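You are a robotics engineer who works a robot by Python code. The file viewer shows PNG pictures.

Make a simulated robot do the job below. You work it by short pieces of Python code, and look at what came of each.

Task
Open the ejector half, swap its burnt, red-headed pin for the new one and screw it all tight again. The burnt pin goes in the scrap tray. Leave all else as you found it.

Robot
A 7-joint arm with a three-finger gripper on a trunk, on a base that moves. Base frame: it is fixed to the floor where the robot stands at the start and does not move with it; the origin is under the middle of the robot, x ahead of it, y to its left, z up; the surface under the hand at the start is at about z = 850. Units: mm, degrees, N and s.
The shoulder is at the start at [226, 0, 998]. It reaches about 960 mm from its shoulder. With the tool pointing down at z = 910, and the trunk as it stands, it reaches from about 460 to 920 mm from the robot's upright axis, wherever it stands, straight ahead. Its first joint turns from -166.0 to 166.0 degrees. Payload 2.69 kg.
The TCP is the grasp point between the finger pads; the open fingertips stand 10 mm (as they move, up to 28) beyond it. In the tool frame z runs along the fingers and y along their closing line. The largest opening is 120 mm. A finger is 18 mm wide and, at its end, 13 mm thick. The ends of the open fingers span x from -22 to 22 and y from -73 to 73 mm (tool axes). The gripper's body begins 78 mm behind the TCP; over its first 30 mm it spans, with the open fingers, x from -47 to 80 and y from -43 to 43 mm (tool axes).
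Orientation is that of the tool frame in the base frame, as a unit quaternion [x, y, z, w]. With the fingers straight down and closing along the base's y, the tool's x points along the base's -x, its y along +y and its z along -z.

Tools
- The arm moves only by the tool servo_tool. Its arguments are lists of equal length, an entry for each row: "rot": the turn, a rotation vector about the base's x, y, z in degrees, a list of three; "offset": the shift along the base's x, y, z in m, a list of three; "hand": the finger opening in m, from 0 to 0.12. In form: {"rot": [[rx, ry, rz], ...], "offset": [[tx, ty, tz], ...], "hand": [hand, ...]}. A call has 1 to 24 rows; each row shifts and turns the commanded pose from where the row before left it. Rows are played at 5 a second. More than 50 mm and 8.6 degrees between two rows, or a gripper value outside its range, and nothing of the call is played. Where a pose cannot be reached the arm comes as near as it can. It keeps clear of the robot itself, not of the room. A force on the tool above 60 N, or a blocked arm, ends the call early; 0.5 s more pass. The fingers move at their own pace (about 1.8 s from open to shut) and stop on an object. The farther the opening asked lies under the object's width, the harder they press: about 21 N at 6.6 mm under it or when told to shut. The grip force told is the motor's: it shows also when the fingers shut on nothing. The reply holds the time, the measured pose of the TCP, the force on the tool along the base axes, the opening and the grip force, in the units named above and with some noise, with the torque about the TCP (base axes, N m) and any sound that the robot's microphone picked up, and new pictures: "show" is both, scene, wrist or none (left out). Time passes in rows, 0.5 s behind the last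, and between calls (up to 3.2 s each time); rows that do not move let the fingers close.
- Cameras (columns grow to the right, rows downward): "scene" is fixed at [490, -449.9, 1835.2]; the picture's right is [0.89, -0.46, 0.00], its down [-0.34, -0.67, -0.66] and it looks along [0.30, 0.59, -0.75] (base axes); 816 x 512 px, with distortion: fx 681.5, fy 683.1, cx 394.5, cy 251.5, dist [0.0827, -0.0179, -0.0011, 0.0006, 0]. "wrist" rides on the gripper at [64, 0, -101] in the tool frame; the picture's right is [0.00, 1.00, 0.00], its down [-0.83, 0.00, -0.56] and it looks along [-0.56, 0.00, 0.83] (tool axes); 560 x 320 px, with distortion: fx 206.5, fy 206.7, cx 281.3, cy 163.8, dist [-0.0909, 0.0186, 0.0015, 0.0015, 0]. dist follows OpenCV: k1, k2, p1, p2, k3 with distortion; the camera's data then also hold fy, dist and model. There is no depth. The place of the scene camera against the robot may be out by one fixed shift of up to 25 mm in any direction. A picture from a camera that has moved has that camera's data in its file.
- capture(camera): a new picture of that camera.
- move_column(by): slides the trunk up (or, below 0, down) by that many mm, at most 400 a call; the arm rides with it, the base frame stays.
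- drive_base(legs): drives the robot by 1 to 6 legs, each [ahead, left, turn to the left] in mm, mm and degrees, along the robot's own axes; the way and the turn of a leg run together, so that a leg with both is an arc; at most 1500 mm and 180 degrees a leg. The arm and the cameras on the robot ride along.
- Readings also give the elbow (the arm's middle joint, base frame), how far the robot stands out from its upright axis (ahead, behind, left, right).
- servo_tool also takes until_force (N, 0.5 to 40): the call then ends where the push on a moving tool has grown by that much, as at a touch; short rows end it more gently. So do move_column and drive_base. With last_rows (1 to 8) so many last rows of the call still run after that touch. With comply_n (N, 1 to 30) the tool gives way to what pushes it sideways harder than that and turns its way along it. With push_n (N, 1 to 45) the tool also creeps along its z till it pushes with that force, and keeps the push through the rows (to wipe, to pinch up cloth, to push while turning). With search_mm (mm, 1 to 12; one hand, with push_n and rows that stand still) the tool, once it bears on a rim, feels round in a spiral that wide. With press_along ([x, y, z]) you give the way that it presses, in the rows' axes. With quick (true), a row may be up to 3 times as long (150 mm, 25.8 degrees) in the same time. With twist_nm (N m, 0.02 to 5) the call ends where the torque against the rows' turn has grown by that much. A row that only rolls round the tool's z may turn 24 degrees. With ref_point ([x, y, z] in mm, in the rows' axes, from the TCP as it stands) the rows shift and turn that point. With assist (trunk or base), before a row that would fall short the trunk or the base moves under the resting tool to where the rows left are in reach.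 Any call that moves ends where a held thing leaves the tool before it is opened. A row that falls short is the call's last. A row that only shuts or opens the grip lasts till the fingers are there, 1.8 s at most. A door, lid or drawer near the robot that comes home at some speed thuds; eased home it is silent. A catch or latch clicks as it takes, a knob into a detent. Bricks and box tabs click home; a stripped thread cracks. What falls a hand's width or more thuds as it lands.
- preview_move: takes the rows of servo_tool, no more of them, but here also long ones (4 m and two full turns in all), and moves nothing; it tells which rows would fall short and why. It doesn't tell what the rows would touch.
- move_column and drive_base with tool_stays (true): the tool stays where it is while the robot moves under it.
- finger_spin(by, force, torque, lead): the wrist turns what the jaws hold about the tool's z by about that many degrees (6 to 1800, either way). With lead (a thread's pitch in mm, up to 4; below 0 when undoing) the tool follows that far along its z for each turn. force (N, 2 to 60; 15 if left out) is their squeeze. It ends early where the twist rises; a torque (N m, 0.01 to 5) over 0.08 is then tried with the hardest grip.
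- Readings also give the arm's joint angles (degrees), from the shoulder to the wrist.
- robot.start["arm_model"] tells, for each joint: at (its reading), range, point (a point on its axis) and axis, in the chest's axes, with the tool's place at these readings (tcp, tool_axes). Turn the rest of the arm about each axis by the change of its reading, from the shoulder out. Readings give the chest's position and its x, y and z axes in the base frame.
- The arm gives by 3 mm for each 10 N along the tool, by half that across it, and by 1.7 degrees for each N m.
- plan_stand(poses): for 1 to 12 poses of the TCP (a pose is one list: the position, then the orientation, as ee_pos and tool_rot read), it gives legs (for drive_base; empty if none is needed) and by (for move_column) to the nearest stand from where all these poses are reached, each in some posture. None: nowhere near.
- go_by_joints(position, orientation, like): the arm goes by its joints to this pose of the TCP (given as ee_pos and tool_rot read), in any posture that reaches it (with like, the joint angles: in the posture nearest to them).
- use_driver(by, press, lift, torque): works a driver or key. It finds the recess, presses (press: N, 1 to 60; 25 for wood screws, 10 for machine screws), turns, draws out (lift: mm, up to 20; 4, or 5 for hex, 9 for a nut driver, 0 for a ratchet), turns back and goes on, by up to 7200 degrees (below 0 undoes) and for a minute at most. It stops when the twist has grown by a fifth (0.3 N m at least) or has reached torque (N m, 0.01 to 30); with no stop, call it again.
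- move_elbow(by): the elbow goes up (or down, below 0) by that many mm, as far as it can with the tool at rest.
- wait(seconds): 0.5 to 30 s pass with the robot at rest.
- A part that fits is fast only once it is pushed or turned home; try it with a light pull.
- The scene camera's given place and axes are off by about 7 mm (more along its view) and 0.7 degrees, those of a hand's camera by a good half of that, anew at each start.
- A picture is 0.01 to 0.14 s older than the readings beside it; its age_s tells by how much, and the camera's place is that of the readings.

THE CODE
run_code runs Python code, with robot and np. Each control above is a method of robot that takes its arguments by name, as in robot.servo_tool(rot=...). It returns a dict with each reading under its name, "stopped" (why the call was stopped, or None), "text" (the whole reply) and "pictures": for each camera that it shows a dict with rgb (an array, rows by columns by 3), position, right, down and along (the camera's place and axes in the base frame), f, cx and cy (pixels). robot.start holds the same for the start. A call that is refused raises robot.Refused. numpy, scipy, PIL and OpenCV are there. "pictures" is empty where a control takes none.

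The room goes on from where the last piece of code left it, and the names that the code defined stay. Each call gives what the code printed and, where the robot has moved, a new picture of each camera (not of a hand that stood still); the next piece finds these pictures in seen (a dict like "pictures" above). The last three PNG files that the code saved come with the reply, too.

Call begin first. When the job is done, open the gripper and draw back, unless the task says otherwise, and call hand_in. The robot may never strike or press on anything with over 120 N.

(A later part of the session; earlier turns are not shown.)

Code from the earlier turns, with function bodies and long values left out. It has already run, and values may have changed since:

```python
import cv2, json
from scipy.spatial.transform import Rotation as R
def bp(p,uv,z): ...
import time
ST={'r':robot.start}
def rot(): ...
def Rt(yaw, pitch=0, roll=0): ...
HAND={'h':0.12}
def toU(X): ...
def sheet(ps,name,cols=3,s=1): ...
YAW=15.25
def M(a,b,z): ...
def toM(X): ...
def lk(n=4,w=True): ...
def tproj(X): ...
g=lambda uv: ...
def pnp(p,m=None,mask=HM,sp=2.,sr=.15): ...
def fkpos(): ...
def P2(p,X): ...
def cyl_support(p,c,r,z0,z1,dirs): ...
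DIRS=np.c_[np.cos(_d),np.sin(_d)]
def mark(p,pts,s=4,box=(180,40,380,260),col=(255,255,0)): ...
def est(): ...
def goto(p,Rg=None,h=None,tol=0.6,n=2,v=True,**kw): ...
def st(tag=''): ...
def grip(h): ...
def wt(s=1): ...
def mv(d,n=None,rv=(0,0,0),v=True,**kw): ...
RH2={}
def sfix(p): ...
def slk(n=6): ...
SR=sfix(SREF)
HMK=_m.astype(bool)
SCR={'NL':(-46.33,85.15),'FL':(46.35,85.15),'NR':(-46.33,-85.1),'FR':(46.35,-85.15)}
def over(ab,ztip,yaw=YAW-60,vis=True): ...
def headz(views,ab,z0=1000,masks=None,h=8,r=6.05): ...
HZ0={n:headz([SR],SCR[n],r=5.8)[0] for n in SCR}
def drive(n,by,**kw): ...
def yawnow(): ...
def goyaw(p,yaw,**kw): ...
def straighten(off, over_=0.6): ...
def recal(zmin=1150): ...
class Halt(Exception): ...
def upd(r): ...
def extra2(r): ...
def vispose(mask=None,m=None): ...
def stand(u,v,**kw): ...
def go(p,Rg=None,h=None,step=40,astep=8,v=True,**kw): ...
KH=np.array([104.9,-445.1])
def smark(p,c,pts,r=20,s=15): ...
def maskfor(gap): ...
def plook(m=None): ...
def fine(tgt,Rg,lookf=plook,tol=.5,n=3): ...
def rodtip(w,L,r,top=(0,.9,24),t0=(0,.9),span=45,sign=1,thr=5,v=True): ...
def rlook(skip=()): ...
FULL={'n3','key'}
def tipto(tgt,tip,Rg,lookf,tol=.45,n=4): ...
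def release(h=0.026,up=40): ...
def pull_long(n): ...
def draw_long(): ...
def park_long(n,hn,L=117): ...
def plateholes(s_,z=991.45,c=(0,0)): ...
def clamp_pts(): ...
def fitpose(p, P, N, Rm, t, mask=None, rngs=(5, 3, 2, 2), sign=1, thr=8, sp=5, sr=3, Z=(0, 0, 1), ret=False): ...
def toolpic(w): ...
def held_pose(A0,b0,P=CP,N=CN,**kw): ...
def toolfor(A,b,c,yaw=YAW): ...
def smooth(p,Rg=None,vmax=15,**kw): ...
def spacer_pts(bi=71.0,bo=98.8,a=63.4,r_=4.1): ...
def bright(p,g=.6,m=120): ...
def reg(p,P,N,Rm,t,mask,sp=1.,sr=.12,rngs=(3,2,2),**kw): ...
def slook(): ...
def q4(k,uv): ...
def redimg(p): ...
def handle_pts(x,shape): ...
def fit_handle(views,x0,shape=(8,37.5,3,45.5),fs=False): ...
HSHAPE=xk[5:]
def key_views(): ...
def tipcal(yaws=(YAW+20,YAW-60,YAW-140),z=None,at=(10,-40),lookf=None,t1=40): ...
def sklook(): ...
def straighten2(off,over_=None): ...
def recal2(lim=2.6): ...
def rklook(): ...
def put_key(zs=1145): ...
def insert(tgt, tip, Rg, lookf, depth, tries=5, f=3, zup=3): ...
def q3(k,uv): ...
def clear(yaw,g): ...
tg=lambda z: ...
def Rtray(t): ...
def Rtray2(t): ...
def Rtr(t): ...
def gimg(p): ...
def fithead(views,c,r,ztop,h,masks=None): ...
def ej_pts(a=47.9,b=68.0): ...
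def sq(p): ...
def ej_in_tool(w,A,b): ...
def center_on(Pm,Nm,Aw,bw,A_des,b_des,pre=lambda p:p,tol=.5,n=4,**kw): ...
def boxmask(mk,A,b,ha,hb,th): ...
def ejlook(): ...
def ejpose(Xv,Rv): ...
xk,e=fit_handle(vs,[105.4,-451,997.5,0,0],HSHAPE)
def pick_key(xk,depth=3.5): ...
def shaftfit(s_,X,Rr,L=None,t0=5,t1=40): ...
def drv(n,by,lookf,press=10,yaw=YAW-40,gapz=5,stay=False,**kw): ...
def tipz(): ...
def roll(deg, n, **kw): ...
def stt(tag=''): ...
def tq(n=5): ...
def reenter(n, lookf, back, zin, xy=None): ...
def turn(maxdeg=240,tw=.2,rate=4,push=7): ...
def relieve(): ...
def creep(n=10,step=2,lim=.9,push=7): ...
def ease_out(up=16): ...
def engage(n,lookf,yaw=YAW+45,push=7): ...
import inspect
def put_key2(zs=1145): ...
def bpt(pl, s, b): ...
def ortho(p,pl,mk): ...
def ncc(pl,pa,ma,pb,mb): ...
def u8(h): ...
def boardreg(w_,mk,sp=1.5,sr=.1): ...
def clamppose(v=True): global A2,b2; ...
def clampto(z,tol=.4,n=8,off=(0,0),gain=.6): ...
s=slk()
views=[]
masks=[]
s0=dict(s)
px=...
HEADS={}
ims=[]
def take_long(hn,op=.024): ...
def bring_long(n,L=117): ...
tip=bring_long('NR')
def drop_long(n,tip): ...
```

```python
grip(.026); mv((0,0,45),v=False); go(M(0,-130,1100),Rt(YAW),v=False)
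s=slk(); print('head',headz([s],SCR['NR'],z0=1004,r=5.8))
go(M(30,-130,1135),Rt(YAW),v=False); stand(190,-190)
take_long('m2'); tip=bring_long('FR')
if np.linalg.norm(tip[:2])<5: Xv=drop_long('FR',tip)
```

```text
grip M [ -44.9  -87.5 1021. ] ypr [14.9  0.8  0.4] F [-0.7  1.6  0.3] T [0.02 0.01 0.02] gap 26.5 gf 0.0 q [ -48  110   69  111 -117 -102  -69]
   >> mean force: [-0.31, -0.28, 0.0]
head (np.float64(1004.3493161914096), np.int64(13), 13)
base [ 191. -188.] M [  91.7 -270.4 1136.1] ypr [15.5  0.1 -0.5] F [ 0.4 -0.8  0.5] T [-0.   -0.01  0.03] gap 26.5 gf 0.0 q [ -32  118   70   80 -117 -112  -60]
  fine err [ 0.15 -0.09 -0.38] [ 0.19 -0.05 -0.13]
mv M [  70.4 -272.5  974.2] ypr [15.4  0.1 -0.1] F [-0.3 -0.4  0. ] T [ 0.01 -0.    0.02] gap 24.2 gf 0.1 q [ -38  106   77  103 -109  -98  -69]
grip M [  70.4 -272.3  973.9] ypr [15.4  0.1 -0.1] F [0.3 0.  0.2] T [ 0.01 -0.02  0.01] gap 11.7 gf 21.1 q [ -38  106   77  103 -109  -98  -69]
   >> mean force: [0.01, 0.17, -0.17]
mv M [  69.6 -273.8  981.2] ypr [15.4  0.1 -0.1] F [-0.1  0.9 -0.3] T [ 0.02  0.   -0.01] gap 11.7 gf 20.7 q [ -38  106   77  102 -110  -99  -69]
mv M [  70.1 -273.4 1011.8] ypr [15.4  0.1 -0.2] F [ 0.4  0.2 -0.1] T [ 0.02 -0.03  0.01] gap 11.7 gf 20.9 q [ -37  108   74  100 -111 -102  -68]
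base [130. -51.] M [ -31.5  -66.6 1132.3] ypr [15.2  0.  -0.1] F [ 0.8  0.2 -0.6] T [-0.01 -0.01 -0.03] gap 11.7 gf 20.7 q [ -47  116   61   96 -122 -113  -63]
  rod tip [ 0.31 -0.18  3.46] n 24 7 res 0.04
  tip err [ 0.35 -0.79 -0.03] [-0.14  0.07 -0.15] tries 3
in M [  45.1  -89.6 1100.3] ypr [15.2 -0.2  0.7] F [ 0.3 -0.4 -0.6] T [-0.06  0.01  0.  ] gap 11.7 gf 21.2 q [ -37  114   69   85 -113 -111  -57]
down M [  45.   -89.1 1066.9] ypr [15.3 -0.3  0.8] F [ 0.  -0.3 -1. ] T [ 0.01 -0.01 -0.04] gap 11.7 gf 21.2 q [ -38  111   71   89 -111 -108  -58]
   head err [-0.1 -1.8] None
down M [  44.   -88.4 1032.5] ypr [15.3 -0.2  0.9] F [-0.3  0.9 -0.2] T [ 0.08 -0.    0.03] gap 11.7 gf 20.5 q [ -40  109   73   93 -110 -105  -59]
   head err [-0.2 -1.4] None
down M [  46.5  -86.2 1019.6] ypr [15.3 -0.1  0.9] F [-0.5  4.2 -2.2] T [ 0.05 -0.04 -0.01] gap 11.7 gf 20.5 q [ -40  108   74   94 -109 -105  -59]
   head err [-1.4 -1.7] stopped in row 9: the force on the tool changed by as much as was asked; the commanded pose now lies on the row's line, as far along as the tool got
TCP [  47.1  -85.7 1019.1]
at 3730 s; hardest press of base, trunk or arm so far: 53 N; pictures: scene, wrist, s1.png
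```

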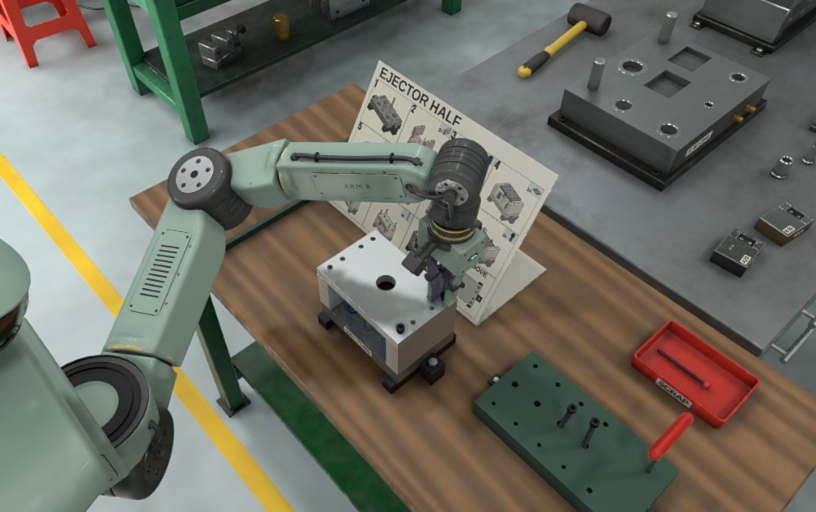

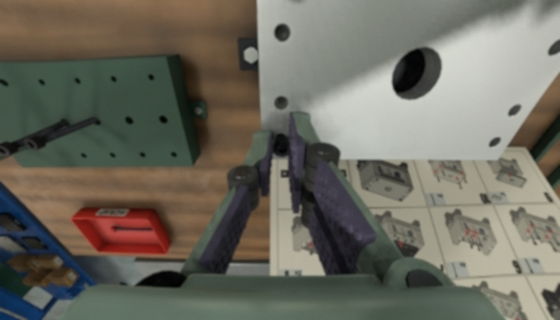

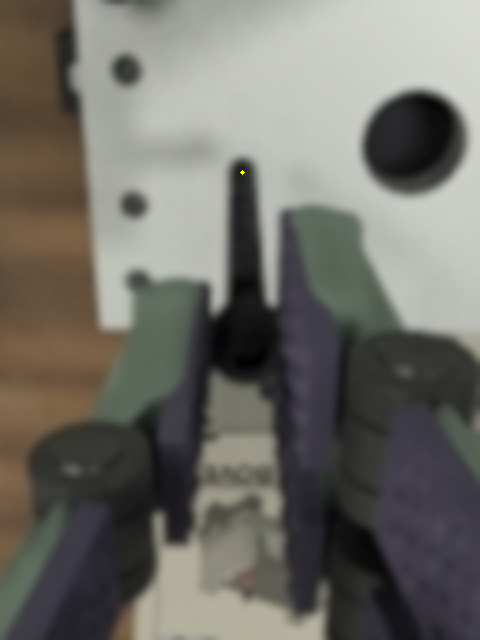

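```python
grip(.026); mv((0,0,45),v=False); go(M(0,-130,1100),Rt(YAW),v=False)
s=slk(); print('head',headz([s],SCR['FR'],z0=1004,r=5.8))
go(M(30,-130,1135),Rt(YAW),v=False); stand(190,-190)
views=[];masks=[]
for (a,b,z) in ((95,-300,1030),(95,-345,1040),(60,-260,1030)):
    go(M(a,b,z+40),Rt(YAW),v=False) if not views else None
    go(M(a,b,z),Rt(YAW),v=False); wc,Xv,Rv,mk=rlook(); views.append(wc); masks.append(maskfor(27))
ims=[]
for n in ('m3','m4'):
    x,res=fithead(views,HEADS[n][:2],5.9,959.5,8,masks); print(n,np.round(x,2),round(res,2),'was',np.round(HEADS[n],1)); HEADS[n]=x
    for v in views:
        uv=cyl_support(v,x[:2],x[3],x[2]-8,x[2],DIRS)[1]; ims.append(smark(bright(v),P2(v,M(*x[:3]))[0],uv,16,9))
sheet(ims,'s1.png',3)
```

```text
grip M [  46.5  -86.2 1023.5] ypr [15.3 -0.2  0.8] F [-0.6  0.2  0.4] T [-0.03 -0.    0.  ] gap 25.6 gf 0.1 q [ -40  108   74   94 -109 -105  -59]
   >> mean force: [0.13, -0.08, -0.23]
head (np.float64(1003.5897033354582), np.int64(10), 14)
base [ 190. -191.] M [  87.8 -272.7 1135. ] ypr [15.5  0.2 -0.1] F [ 0.9  0.8 -0.2] T [-0.03  0.02  0.  ] gap 25.6 gf 0.1 q [ -32  118   69   81 -116 -113  -60]
m3 [  63.82 -327.63  959.53    6.08] 0.17 was [  64.4 -327.8  959.     6.1]
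m4 [  70.21 -361.83  959.24    6.18] 0.23 was [  70.  -361.9  959.6    5.9]
at 3743 s; hardest press of base, trunk or arm so far: 53 N; pictures: scene, wrist, s1.png
```

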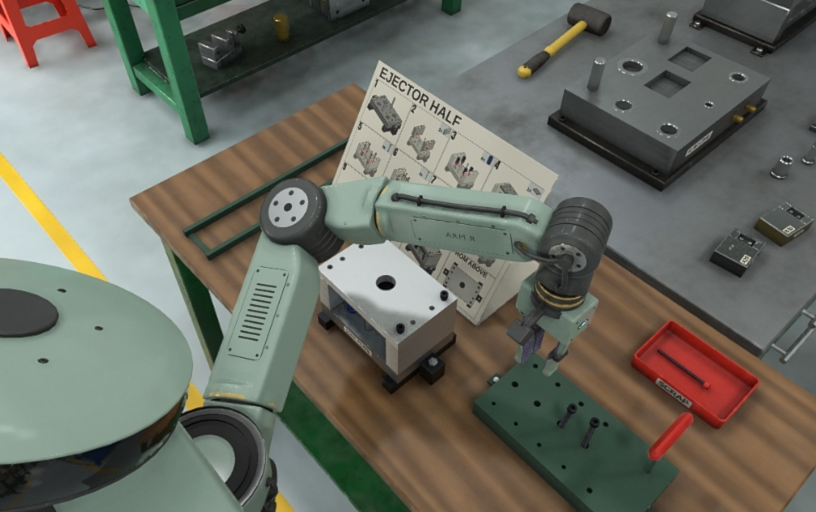

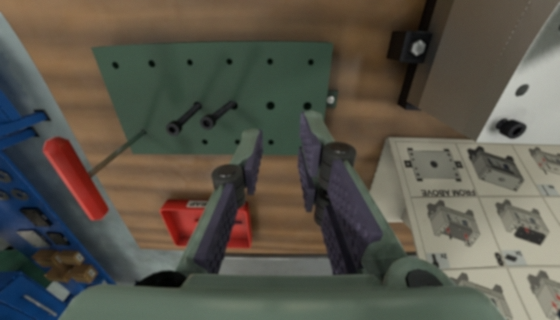

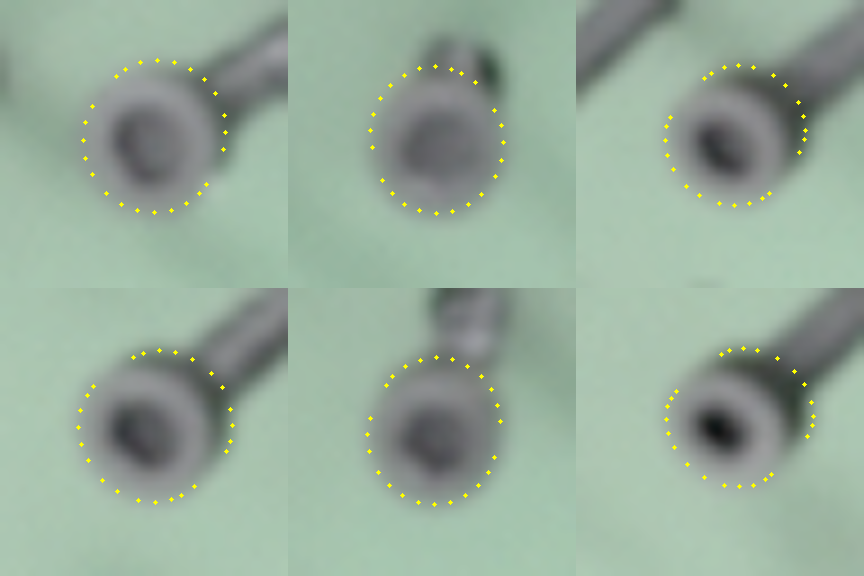

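```python
HEADS['m3'][1]+=2.3
take_long('m3',op=.022); tip=bring_long('FL')
print(tip)
```

```text
fine err [ 0.23 -0.24  0.33] [-0.09 -0.24  0.32]
mv M [  63.  -326.6  975.4] ypr [15.1  0.2  0. ] F [0.  0.1 0.5] T [0.02 0.   0.02] gap 21.6 gf 0.0 q [ -31  106   78  100 -109  -99  -73]
grip M [  62.8 -326.8  975. ] ypr [15.1  0.2  0.1] F [ 0.1  0.2 -0.1] T [ 0.06 -0.01 -0.05] gap 11.7 gf 20.8 q [ -31  106   78  100 -109  -99  -73]
   >> mean force: [0.2, 0.62, -0.03]
mv M [  68.5 -319.6  981.3] ypr [15.1  0.2 -0.1] F [ 0.2 -0.1 -0.5] T [-0.03  0.01 -0.03] gap 11.1 gf 20.9 q [ -32  108   78   99 -110  -99  -71]
mv M [  71.1 -316.6 1011.2] ypr [15.1  0.2  0. ] F [-0.2 -0.5 -1.2] T [0.05 0.03 0.03] gap 11.1 gf 21.4 q [ -31  109   76   96 -111 -102  -70]
base [129.  56.] M [ -31.4   54.5 1137.5] ypr [15.5  0.2  0.5] F [-0.4  0.8 -0.1] T [ 0.02 -0.01  0.01] gap 11.1 gf 21.0 q [ -47  115   60   95 -121 -115  -62]
  rod tip [-2.95  2.45  3.46] n 24 7 res 0.05
[ -2.95   2.45 117.  ]
at 3763 s; hardest press of base, trunk or arm so far: 53 N; pictures: scene, wrist, s1.png
```

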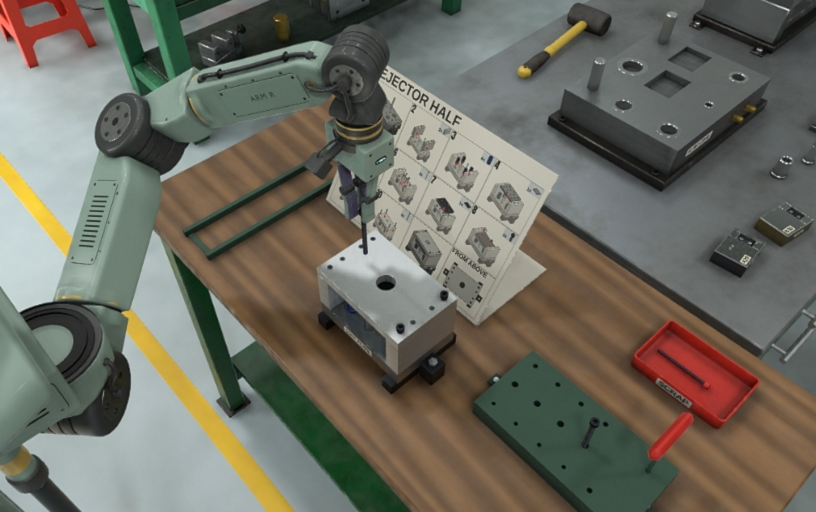

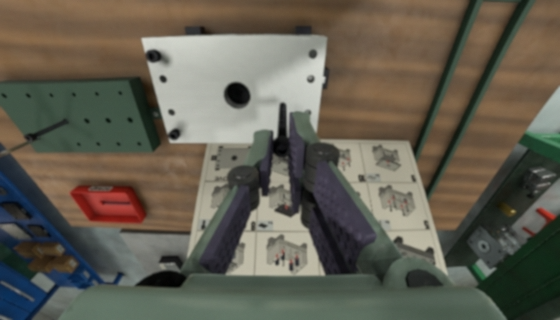

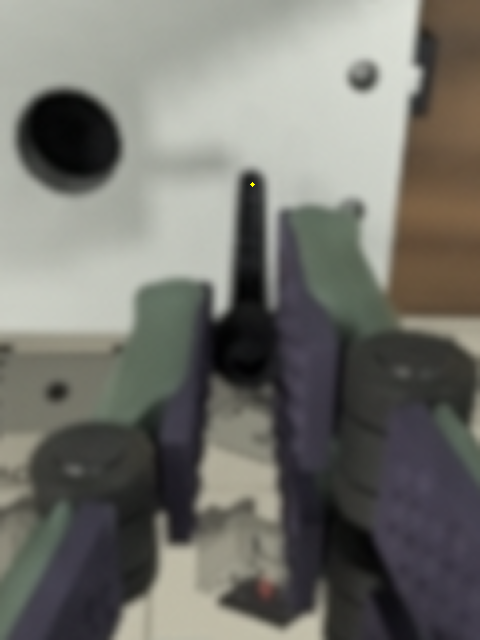

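```python
Xv=drop_long('FL',tip)
```

```text
tip err [-0.27  0.33  0.13] [ 0.28  0.16 -0.11] tries 3
in M [  45.2   85.6 1101.3] ypr [15.2  1.7 -1.3] F [-0.3  0.4  0.2] T [ 0.04  0.02 -0.03] gap 11.1 gf 20.7 q [ -44  112   67   84 -113 -113  -50]
down M [  44.5   86.1 1066.9] ypr [15.2  1.7 -1.3] F [-0.1 -0.2  0.1] T [-0.03  0.01  0.  ] gap 11.1 gf 21.0 q [ -46  109   69   88 -112 -110  -51]
   head err [-0.6  1.7] None
down M [  44.8   85.4 1032.2] ypr [15.2  1.7 -1.4] F [-0.7 -1.4  0.3] T [-0.06  0.03  0.  ] gap 11.1 gf 21.0 q [ -46  106   71   92 -110 -108  -52]
   head err [-1.1  2. ] None
down M [  46.3   84.1 1018.6] ypr [15.3  1.7 -1.3] F [0.2 0.3 0. ] T [-0.01 -0.02  0.01] gap 11.1 gf 21.0 q [ -48  108   74   93 -112 -104  -51]
   head err [-1.   1.6] stopped in row 10: the force on the tool changed by as much as was asked; the commanded pose now lies on the row's line, as far along as the tool got
TCP [  46.6   85.2 1019. ]
at 3785 s; hardest press of base, trunk or arm so far: 53 N; pictures: scene, wrist
```

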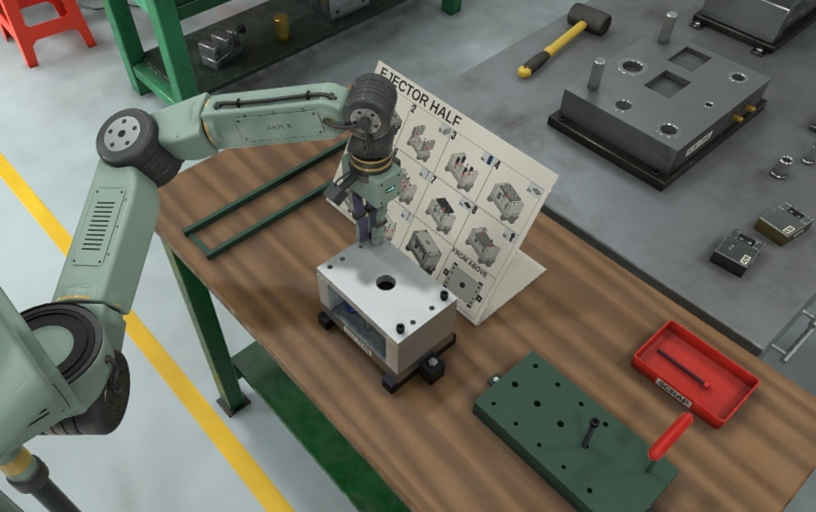

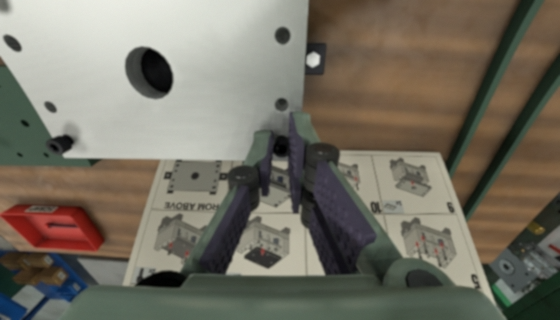

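```python
grip(.026); mv((0,0,45),v=False); go(M(20,-20,1135),Rt(YAW),v=False)
s=slk(); print('head',headz([s],SCR['FL'],z0=1004,r=5.8))
stand(190,-190)
take_long('m4'); tip=bring_long('NL')
if np.linalg.norm(tip[:2])<5: Xv=drop_long('NL',tip)
```

```text
grip M [  46.2   84.2 1018.6] ypr [15.2  1.8 -1.4] F [ 1.1 -0.2  0.1] T [-0.03 -0.    0.  ] gap 25.8 gf 0.0 q [ -48  108   74   93 -112 -104  -51]
   >> mean force: [-0.24, 0.14, -0.11]
head (np.float64(1004.0820718769031), np.int64(13), 13)
base [ 186. -190.] M [  77.5 -266.6 1134.9] ypr [15.1 -0.3  0.2] F [0.2 0.5 0.3] T [0.02 0.   0.01] gap 25.8 gf 0.0 q [ -33  120   70   83 -119 -111  -60]
  fine err [0.59 0.12 0.18] [ 0.11 -0.02  0.23]
mv M [  71.4 -360.8  975.2] ypr [15.1  0.1 -0.1] F [ 0.5 -0.5 -0.7] T [ 0.02 -0.01  0.04] gap 23.5 gf 0.0 q [ -24  110   82   94 -111  -96  -73]
grip M [  72.7 -362.2  974.7] ypr [15.1  0.1 -0.1] F [ 0.3 -0.4 -0.4] T [ 0.02 -0.01  0.02] gap 12.4 gf 21.2 q [ -24  110   82   94 -110  -96  -73]
   >> mean force: [0.39, 0.15, 0.32]
mv M [  71.6 -361.4  981. ] ypr [15.1  0.1 -0.1] F [ 0.5 -0.  -0.3] T [0.   0.01 0.  ] gap 12.4 gf 21.1 q [ -24  110   82   94 -111  -96  -73]
mv M [  72.4 -361.  1012.4] ypr [15.1  0.1 -0.1] F [ 0.4  0.7 -0.1] T [ 0.01  0.02 -0.02] gap 12.4 gf 20.2 q [ -24  113   80   91 -113  -99  -71]
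base [130.  66.] M [ -26.1   52.8 1136.5] ypr [15.6  0.1  0. ] F [ 0.4 -0.9 -1.1] T [-0.04 -0.02 -0.01] gap 12.2 gf 20.8 q [ -47  117   62   95 -122 -113  -62]
  rod tip [1.33 0.28 3.48] n 24 7 res 0.06
  tip err [ 0.04  0.5  -0.79] [ 0.22  0.11 -0.72] tries 3
in M [ -45.7   83.6 1098.9] ypr [15.7 -0.8  0. ] F [-0.4 -0.4 -0.3] T [-0.01 -0.04  0.  ] gap 12.2 gf 20.7 q [ -54  113   60  104 -121 -111  -63]
down M [ -46.3   83.9 1065.3] ypr [15.7 -0.8  0. ] F [0.3 0.2 0.1] T [ 0.01 -0.01 -0.01] gap 12.2 gf 20.8 q [ -55  110   62  109 -118 -108  -64]
   head err [0.9 0.9] None
down M [ -45.2   83.7 1029.9] ypr [15.7 -0.8  0. ] F [-0.4  0.4 -0.8] T [ 0.02  0.   -0.03] gap 12.2 gf 20.8 q [ -56  107   65  113 -116 -105  -65]
   head err [0.4 0.6] None
down M [ -45.5   82.8 1019.7] ypr [15.7 -0.8  0. ] F [ 0.5 -0.5  1.1] T [-0.01  0.01  0.03] gap 12.2 gf 20.9 q [ -56  107   66  114 -115 -104  -65]
   head err [0.8 0.3] stopped in row 9: the force on the tool changed by as much as was asked; the commanded pose now lies on the row's line, as far along as the tool got
TCP [ -45.5   84.9 1019.4]
at 3836 s; hardest press of base, trunk or arm so far: 53 N; pictures: scene, wrist, s1.png
```

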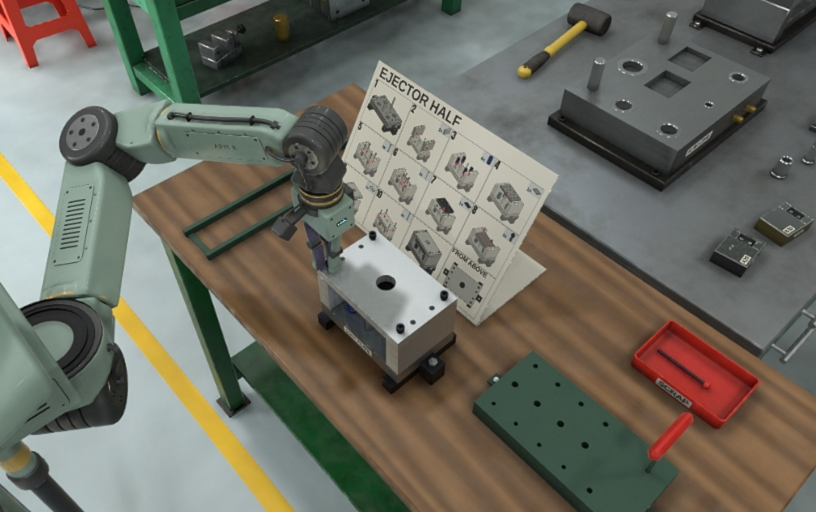

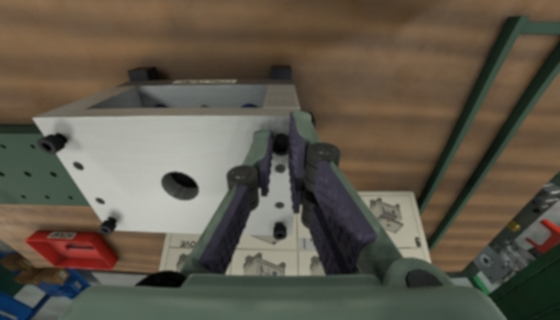

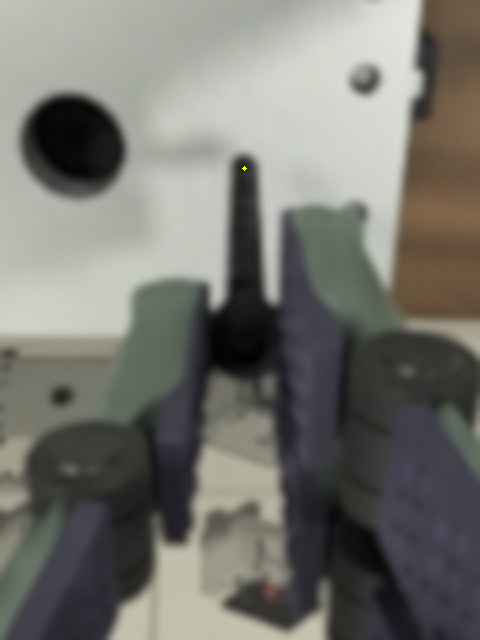

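```python
grip(.026); mv((0,0,45),v=False); go(M(-20,40,1090),Rt(YAW),v=False)
stand(115,115)
def hz(n,z0=1002):
    out=[headz([slk()],SCR[n],z0=z0,r=5.8) for i in range(2)]
    print(n,'head',[(round(float(o[0]),1),int(o[1])) for o in out],'orig',round(HZ0[n],1)); return np.mean([o[0] for o in out])
H1={n:hz(n) for n in ('NL','NR','FR','FL')}
def spin_long(n,by,zh,yaw=YAW-60,force=15,**kw):
    goyaw(M(*SCR[n],1060),yaw,h=.024,v=False)
    wc,Xv,Rv,mk=fine(M(*SCR[n],1036),Rt(yaw),plook,tol=.45,n=4)
    r=mv((0,0,zh+20.3-Xv[2]),6,until_force=3)
    if r['stopped']: raise Halt()
    if ST['r']['joint angles'][0]<-54: raise Halt()
    t0=time.time()
    r=upd(robot.finger_spin(by=by,force=force,lead=1.25,**kw)); HAND['h']=r['finger_gap']/1000; st('spin'); extra2(r); print('wall',round(time.time()-t0))
    return r
r=spin_long('NL',720,1004.3)
grip(.026); mv((0,0,40),v=False); go(M(-20,0,1120),v=False); hz('NL')
```

```text
grip M [ -45.5   82.8 1019.7] ypr [15.7 -0.8  0. ] F [0.3 0.  0.2] T [-0.   -0.01  0.01] gap 25.9 gf 0.1 q [ -56  107   66  114 -115 -104  -65]
   >> mean force: [0.13, 0.1, 0.29]
base [116. 114.] M [ -33.6   88.8 1089.3] ypr [15.2  0.1  0.1] F [-0.3  1.  -0.4] T [-0.01 -0.03  0.03] gap 25.9 gf 0.1 q [ -46  114   65   99 -119 -109  -64]
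NL head [(1004.2, 14), (1004.2, 14)] orig 999.0
NR head [(1004.4, 13), (1004.4, 13)] orig 999.9
FR head [(1004.5, 12), (1004.5, 12)] orig 999.7
FL head [(1004.2, 13), (1004.2, 13)] orig 999.1
  (vision rejected) [-1.93  1.64  0.22]
  fine err [-0.71  0.07  1.09] [-0.16  0.06 -0.32]
mv M [ -46.2   83.4 1024.5] ypr [-44.7   0.1   0.1] F [-0.9  1.1 -0.4] T [ 0.   -0.03  0.  ] gap 24.4 gf 0.1 q [ -48  109   68  109 -115 -103   -8]
spin M [ -47.1   83.7 1022.7] ypr [-45.6   0.1   0.3] F [0.  0.9 0.5] T [-0.01 -0.01 -0.01] gap 17.3 gf 0.0 q [ -47  106   67  109 -114 -106   -8]
   >> mean force: [0.09, -0.34, -0.04] | fingers rolled: 720.0 | strokes: 6
wall 24
grip M [ -47.1   83.7 1022.7] ypr [-45.5   0.2   0.3] F [-0.2 -0.5  0.2] T [ 0.01 -0.    0.04] gap 26.0 gf 0.1 q [ -47  106   67  109 -114 -106   -8]
   >> mean force: [0.15, -0.1, -0.07]
NL head [(1001.5, 14), (1001.5, 14)] orig 999.0
at 3895 s; hardest press of base, trunk or arm so far: 53 N; pictures: scene, wrist
```

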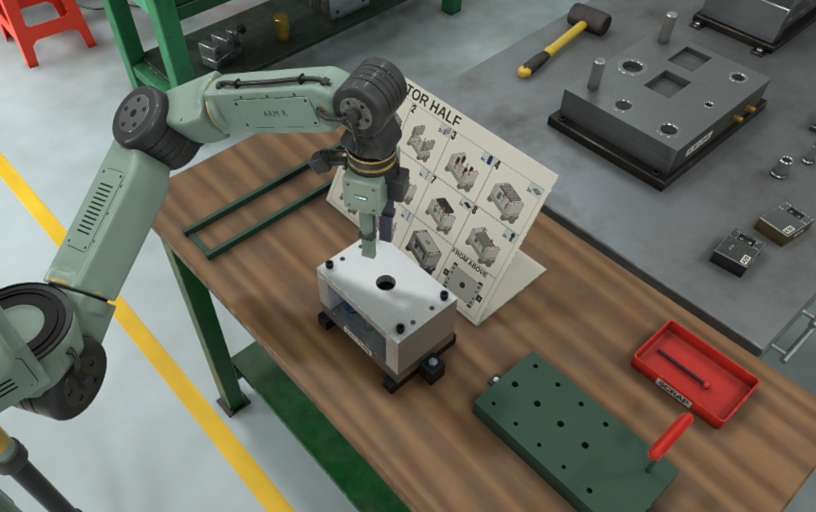

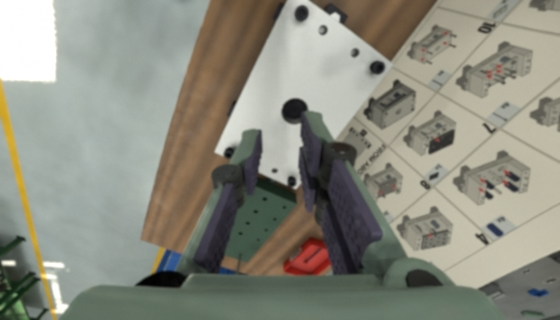

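```python
def off_spin(n):
    grip(.026); mv((0,0,40),v=False); go(M(-20,0,1120),v=False); return hz(n)
HN={'NL':1001.5}
r=spin_long('FL',1200,1004.3); HN['FL']=off_spin('FL')
stand(120,0)
r=spin_long('FR',1200,1004.3); HN['FR']=off_spin('FR')
r=spin_long('NR',1200,1004.3); HN['NR']=off_spin('NR')
```

```text
fine err [ 0.96  0.02 -0.09] [ 0.23  0.08 -0.31]
mv M [  46.9   83.2 1025.3] ypr [-44.6  -0.3  -0.1] F [-0.7  0.4 -0.7] T [-0.03 -0.02  0.01] gap 24.4 gf 0.0 q [ -39  106   73   90 -107 -106    3]
spin M [  46.    85.1 1021.9] ypr [-165.8   -0.5    0.4] F [ 0.6 -0.8 -0.1] T [ 0.01 -0.01  0.  ] gap 18.2 gf 0.0 q [ -35   98   64   90  -99 -115  122]
   >> mean force: [0.3, 0.04, 0.03] | fingers rolled: 1200.0 | strokes: 8
wall 34
grip M [  46.    85.1 1021.9] ypr [-165.8   -0.5    0.4] F [0.  0.4 0.4] T [ 0.01  0.02 -0.02] gap 26.0 gf 0.1 q [ -35   98   64   90  -99 -115  122]
   >> mean force: [-0.08, 0.08, -0.15]
FL head [(998.2, 3), (998.3, 3)] orig 999.1
base [122.  -1.] M [ -15.6 -113.6 1121.6] ypr [-165.9   -0.6    0.4] F [-0.4  0.3 -0.3] T [-0.01 -0.03 -0.01] gap 26.0 gf 0.1 q [ -30  116   66   87 -118 -112  112]
  fine err [ 0.23 -0.23  0.32] [ 0.05 -0.09 -0.26]
mv M [  45.9  -86.8 1025. ] ypr [-44.8   0.1  -0.1] F [-0.5  0.4  0.3] T [ 0.   -0.02  0.02] gap 24.3 gf 0.1 q [ -33  114   80   88 -114 -100    1]
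spin M [  46.4  -83.9 1018.9] ypr [-165.6    0.     0.7] F [-1.1 -0.3  0.8] T [ 0.   -0.02  0.01] gap 19.6 gf 0.0 q [ -28   97   64   89  -98 -115  117]
   >> mean force: [0.13, -0.24, 0.78] | fingers rolled: 1200.0 | strokes: 8
wall 43
grip M [  46.3  -84.1 1019.4] ypr [-165.6    0.     0.7] F [-0.4 -0.4  1.7] T [0.03 0.   0.02] gap 25.3 gf 0.0 q [ -28   97   64   89  -98 -115  117]
   >> mean force: [-0.02, -0.22, 1.04]
FR head [(1000.2, 14), (1000.3, 14)] orig 999.7
  fine err [ 0.31 -0.42  0.48] [-0.03  0.07 -0.14]
mv M [ -45.1  -86.3 1024.5] ypr [-44.7   0.1   0.1] F [-0.3  0.1  0.4] T [0.05 0.02 0.02] gap 23.8 gf 0.0 q [ -41  113   72  107 -118  -99  -12]
spin M [ -45.7  -84.8 1022. ] ypr [-165.3    0.6   -0.5] F [0.1 0.3 0.1] T [ 0.04 -0.   -0.02] gap 18.2 gf 0.1 q [ -34   97   61  108 -106 -115  102]
   >> mean force: [-0.08, 0.06, -0.02] | fingers rolled: 1200.0 | strokes: 8
wall 38
grip M [ -45.7  -84.8 1022. ] ypr [-165.3    0.6   -0.5] F [0.  0.  0.1] T [ 0.    0.01 -0.01] gap 26.2 gf 0.0 q [ -34   97   61  108 -106 -115  102]
   >> mean force: [0.1, -0.23, 0.29]
NR head [(1000.9, 13), (1000.9, 13)] orig 999.9
at 4119 s; hardest press of base, trunk or arm so far: 53 N; pictures: scene, wrist
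```

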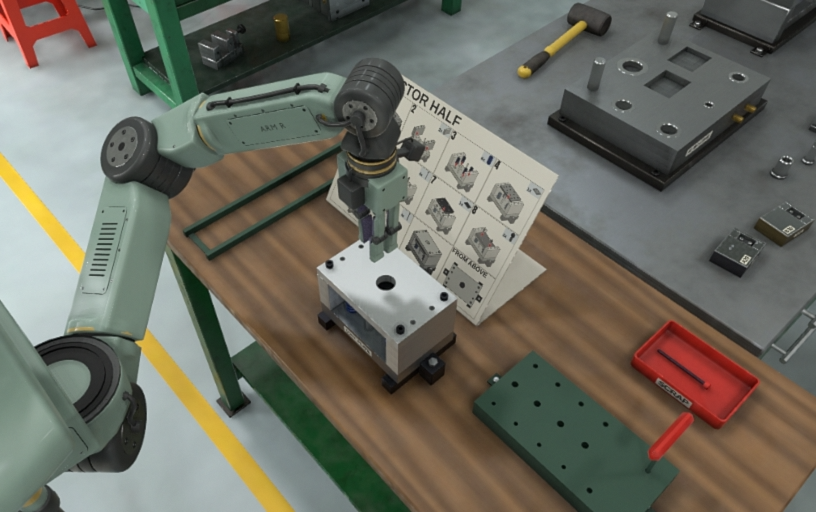

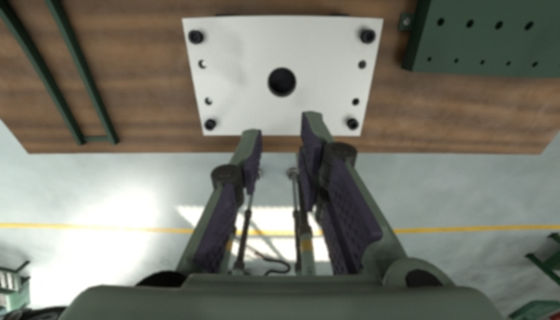

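```python
def off_spin(n):
    grip(.026); mv((0,0,40),v=False); goyaw(M(-60,-20,1130),YAW-60,v=False); return hz(n,1000)
r=spin_long('NR',540,1001.7); HN['NR']=off_spin('NR')
r=spin_long('FR',540,1001.5); HN['FR']=off_spin('FR')
stand(115,115)
r=spin_long('FL',540,1001.5); HN['FL']=off_spin('FL')
r=spin_long('NL',1000,1002.8); HN['NL']=off_spin('NL')
```

```text
fine err [-0.25 -0.18  0.38] [ 0.04 -0.04  0.22]
mv M [ -46.6  -85.5 1021.3] ypr [-45.2   0.3   0.1] F [-0.3 -0.6 -0.2] T [0.01 0.02 0.03] gap 23.5 gf 0.1 q [ -41  113   72  107 -117  -99  -12]
spin M [ -46.5  -84.8 1020.8] ypr [-87.1   0.   -0.3] F [ 0.4 -0.  -0.6] T [-0.02 -0.04 -0.02] gap 18.0 gf 0.1 q [ -36  100   64  107 -109 -112   25]
   >> mean force: [-0.07, 0.03, 0.31] | fingers rolled: 242.0 | strokes: 4 | stopped: it turns too hard, or the strokes slip, at about 0.17 N m
wall 15
grip M [ -46.5  -84.8 1020.8] ypr [-87.1   0.   -0.3] F [-0.2 -0.  -0.5] T [-0.03 -0.01 -0.01] gap 25.8 gf 0.0 q [ -36  100   64  107 -109 -112   25]
   >> mean force: [0.1, 0.0, 0.16]
NR head [(1000.1, 13), (1000.1, 13)] orig 999.9
  fine err [ 0.02 -0.09 -0.34] [-0.16  0.16  0.02]
mv M [  46.   -85.4 1021.6] ypr [-44.9  -0.    0.3] F [-0.3 -0.6  0.5] T [-0.03 -0.    0.02] gap 23.9 gf 0.1 q [ -33  112   79   89 -112 -101    0]
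spin M [  45.8  -84.6 1020.9] ypr [-156.1   -0.2   -1.4] F [-0.3  0.3  0.4] T [ 0.    0.01 -0.02] gap 18.0 gf 0.1 q [ -28   98   65   88  -98 -116  107]
   >> mean force: [0.16, -0.06, -0.09] | fingers rolled: 330.0 | strokes: 5 | stopped: it turns too hard, or the strokes slip, at about 0.21 N m
wall 19
grip M [  45.8  -84.6 1021. ] ypr [-156.1   -0.2   -1.4] F [0.6 0.3 0.2] T [ 0.01 -0.    0.02] gap 26.3 gf 0.0 q [ -28   98   65   88  -98 -116  107]
   >> mean force: [0.07, 0.25, -0.01]
FR head [(999.5, 12), (999.5, 12)] orig 999.7
base [118. 118.] M [ -64.5   93.6 1129. ] ypr [-44.6   0.1   0.2] F [-0.2  0.3 -0.2] T [-0.01  0.01 -0.02] gap 26.3 gf 0.1 q [ -50  120   62   99 -126 -109   -3]
  fine err [-0.31 -0.3  -0.46] [-0.16  0.06 -0.  ]
mv M [  44.9   83.2 1019.8] ypr [-44.9   0.    0. ] F [0.4 0.5 0.3] T [-0.03 -0.02 -0.01] gap 24.1 gf 0.0 q [ -40  111   77   90 -111 -102    5]
spin M [  44.4   84.9 1020.7] ypr [-108.6    0.2    0.1] F [ 0.8 -0.1  1.2] T [ 0.01 -0.    0.01] gap 18.9 gf 0.2 q [ -35   97   63   90  -98 -116   65]
   >> mean force: [0.24, -0.19, 0.17] | fingers rolled: 215.0 | strokes: 4 | stopped: it turns too hard, or the strokes slip, at about 0.13 N m
wall 16
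grip M [  44.4   84.9 1020.7] ypr [-108.6    0.2    0.1] F [-1.9 -0.4  0.5] T [-0.01  0.   -0.02] gap 25.9 gf 0.0 q [ -35   97   63   90  -98 -116   65]
   >> mean force: [0.15, 0.18, -0.1]
FL head [(1004.7, 3), (1004.6, 3)] orig 999.1
  fine err [ 0.06 -0.65  0.2 ] [ 0.01  0.1  -0.13]
mv M [ -45.5   83.8 1024.5] ypr [-44.7   0.1   0.1] F [ 0.2 -0.1  0.2] T [0.02 0.01 0.02] gap 23.6 gf 0.2 q [ -48  109   69  108 -115 -103   -7]
spin M [ -47.3   84.2 1021.5] ypr [-72.8   0.1  -0.4] F [0.6 0.2 0.3] T [-0.01  0.01 -0.01] gap 18.5 gf 0.0 q [ -44  101   63  108 -110 -111   17]
   >> mean force: [0.16, 0.06, -0.07] | fingers rolled: 779.0 | strokes: 8 | stopped: it turns too hard, or the strokes slip, at about 0.18 N m
wall 38
grip M [ -47.3   84.2 1021.5] ypr [-72.8   0.1  -0.4] F [-0.1  0.2 -0.7] T [-0.01 -0.01 -0.01] gap 26.1 gf 0.1 q [ -44  101   63  108 -110 -111   17]
   >> mean force: [0.07, 0.28, 0.22]
NL head [(998.9, 14), (998.9, 14)] orig 999.0
at 4297 s; hardest press of base, trunk or arm so far: 53 N; pictures: scene, wrist
```

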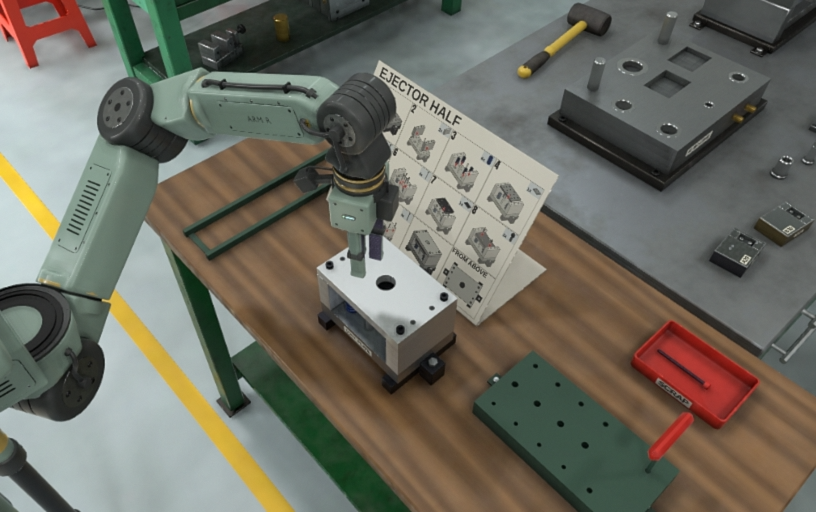

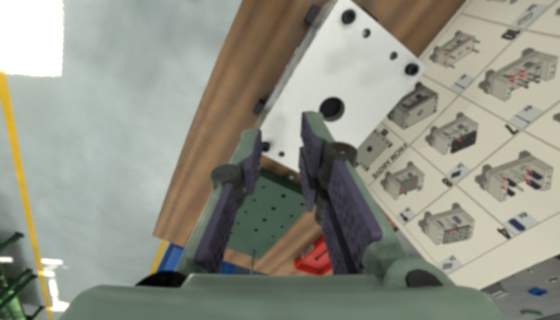

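```python
goyaw(M(0,-70,1145),YAW,v=False); hz('FL',1000)
print(HSHAPE, xk)
```

```text
FL head [(999.0, 13), (999.0, 13)] orig 999.1
[ 8.4  38.85  2.99 44.54] [ 105.59 -452.86  997.16   -0.46    0.34    8.4    38.85    2.99   44.54]
at 4299 s; hardest press of base, trunk or arm so far: 53 N; pictures: scene, wrist
```

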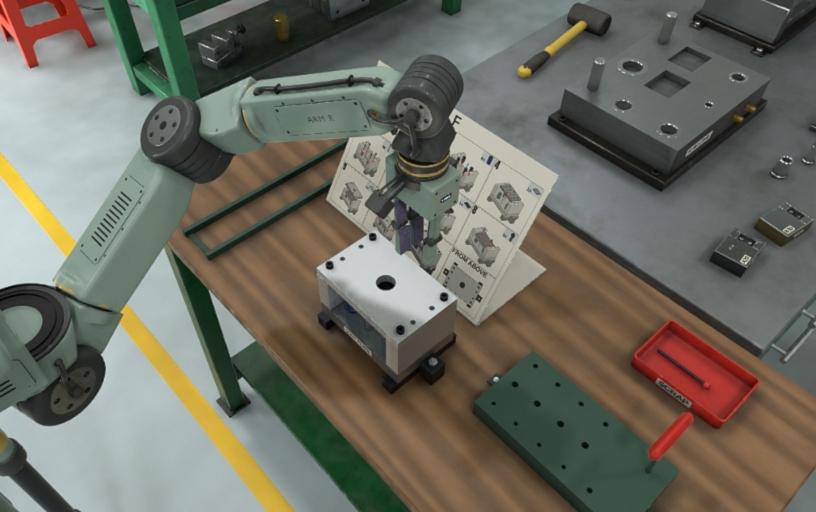

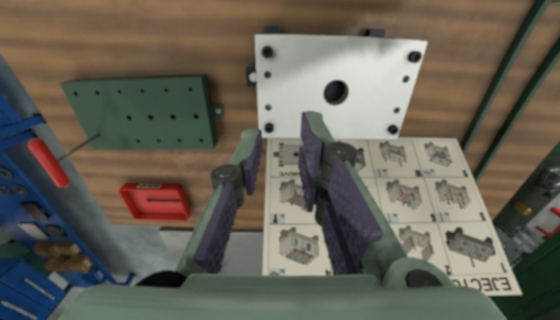

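```python
go(M(0,-70,1145),Rt(YAW),.06,v=False); stand(200,-260)
go(M(105,-425,1120),Rt(YAW),v=False)
vs=key_views()
def redc0(v):
    im=v['rgb'].astype(float); m=(im[...,0]-im[...,1]>55); m[200:]=False
    n_,lab,stats,cen=cv2.connectedComponentsWithStats(m.astype(np.uint8)); k=1+np.argmax(stats[1:,4]); return toM(bp(v,cen[k],998))
print([np.round(redc0(v),1) for v in vs])
c0=np.mean([redc0(v) for v in vs],0)
best=None
for x0 in ([KH[0],KH[1],997,0,0],[c0[0],c0[1],997,0,0],[c0[0]+5,c0[1],997,0,0]):
    x,res=fit_handle(vs,x0,HSHAPE); print(np.round(x[:5],2),res)
    if best is None or res<best[1]: best=(x,res)
xk=best[0]
sheet([mark(v,P2(v,handle_pts(xk[:5],xk[5:]))[::3],3,(190,20,380,230)) for v in vs],'s1.png',2)
```

```text
base [ 193. -260.] M [  78.9 -447.9 1143.5] ypr [14.8 -0.1 -0. ] F [-0.4 -0.1  0.6] T [-0.01 -0.02 -0.07] gap 60.5 gf 0.1 q [ -16  122   75   72 -118 -111  -66]
[array([ 219. , -371.9,  998. ]), array([ 122.6, -441.3,  998. ])]
[ 104.7  -445.36  997.4     0.07   -0.45] 0.22124351835305858
[ 169.22 -404.64 1002.8     6.11   -1.94] 0.6920407122747418
[ 173.46 -402.9   995.54   -5.97   -8.5 ] 0.49604503914644493
at 4311 s; hardest press of base, trunk or arm so far: 53 N; pictures: scene, wrist, s1.png
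```

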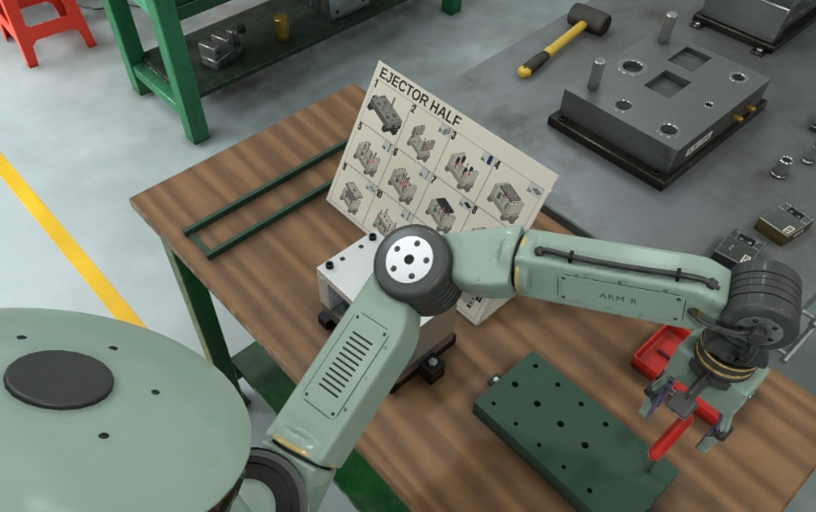

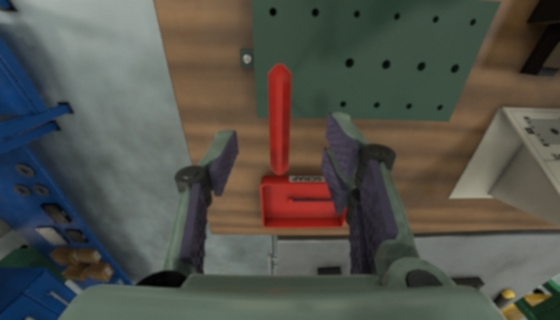

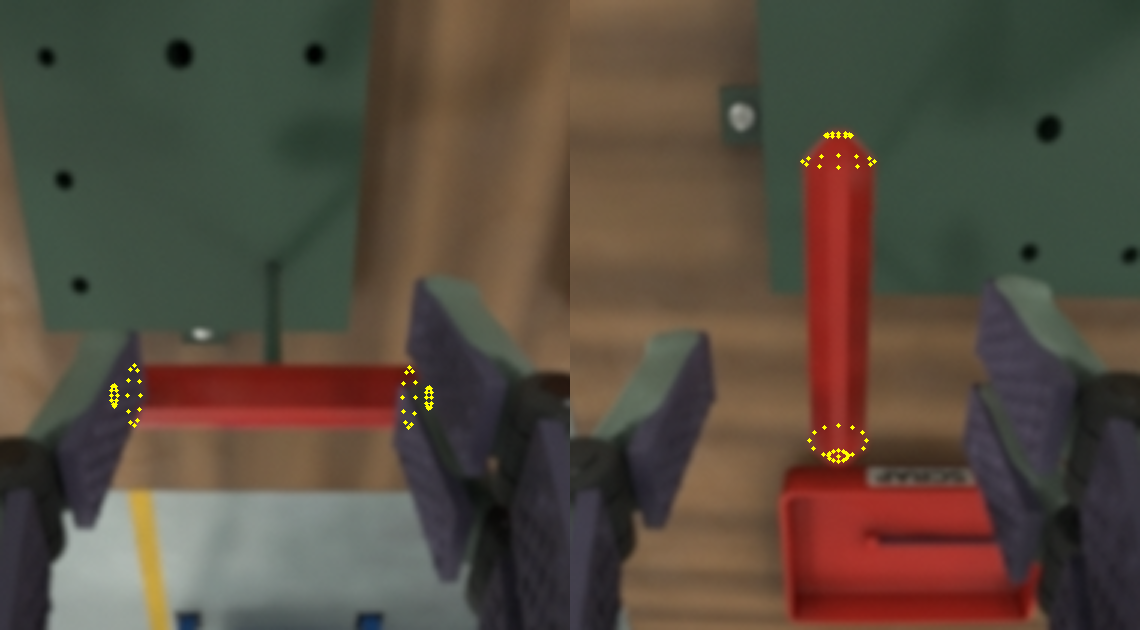

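```python
KL=pick_key(xk); TIP=np.array([0,0,KL]); print(KL)
go(M(80,-443,1160),Rt(YAW),v=False); stand(120,0)
def klook():
    w_=lk(3)
    try: wc,Xv,Rv=pnp(w_,mask=HMK,sp=1.,sr=.1)
    except Exception as ex: Xv=np.zeros(3)
    if np.linalg.norm(Xv-est())>3.0: print('  (vision rejected)',np.round(Xv-est(),1)); return w_,est(),rot(),HMK
    return wc,Xv,Rv,HMK
def recal3():
    p=toM(est()); go(M(p[0],p[1],max(p[2],1012+KL)),v=False)
    goyaw(M(0,-45,1012+KL),YAW+20,v=False)
    sol,ims=tipcal(yaws=(YAW+20,YAW-30,YAW-80,YAW-140),z=1000+KL,at=(0,-45),lookf=klook,t1=22); go(M(0,-45,1012+KL),v=False)
    TIP[:2]=sol[:2]; sheet(ims,'s2.png',4); return sol
sol=recal3()
```

```text
fine err [ 0.21 -0.27 -0.45] [-0.03 -0.31  0.12]
grip M [ 104.  -445.   994.3] ypr [15.2 -0.2  0.6] F [-0.4  0.2  1.6] T [ 0.01  0.02 -0.03] gap 15.4 gf 21.2 q [ -21  113   85   86 -112  -96  -68]
   >> mean force: [-0.28, -0.01, 0.64]
mv M [ 106.1 -446.7 1041. ] ypr [15.2  0.2 -0.4] F [-0.3 -0.1 -0.8] T [-0.01  0.   -0.01] gap 15.4 gf 20.7 q [ -20  116   82   81 -116 -100  -66]
135.9532631546513
base [116.   3.] M [   3.1 -175.9 1162.7] ypr [15.4 -0.1  0.1] F [-0.1  0.4 -0.3] T [ 0.04  0.02 -0.01] gap 15.4 gf 21.5 q [ -17  123   74   70 -119 -113  -65]
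tip [-0.53  0.17 -0.08] w,ends [[4.3, 2.0], [4.1, 2.5], [3.9, 2.5], [3.8, 2.5]]
at 4335 s; hardest press of base, trunk or arm so far: 53 N; pictures: scene, wrist, s2.png
```

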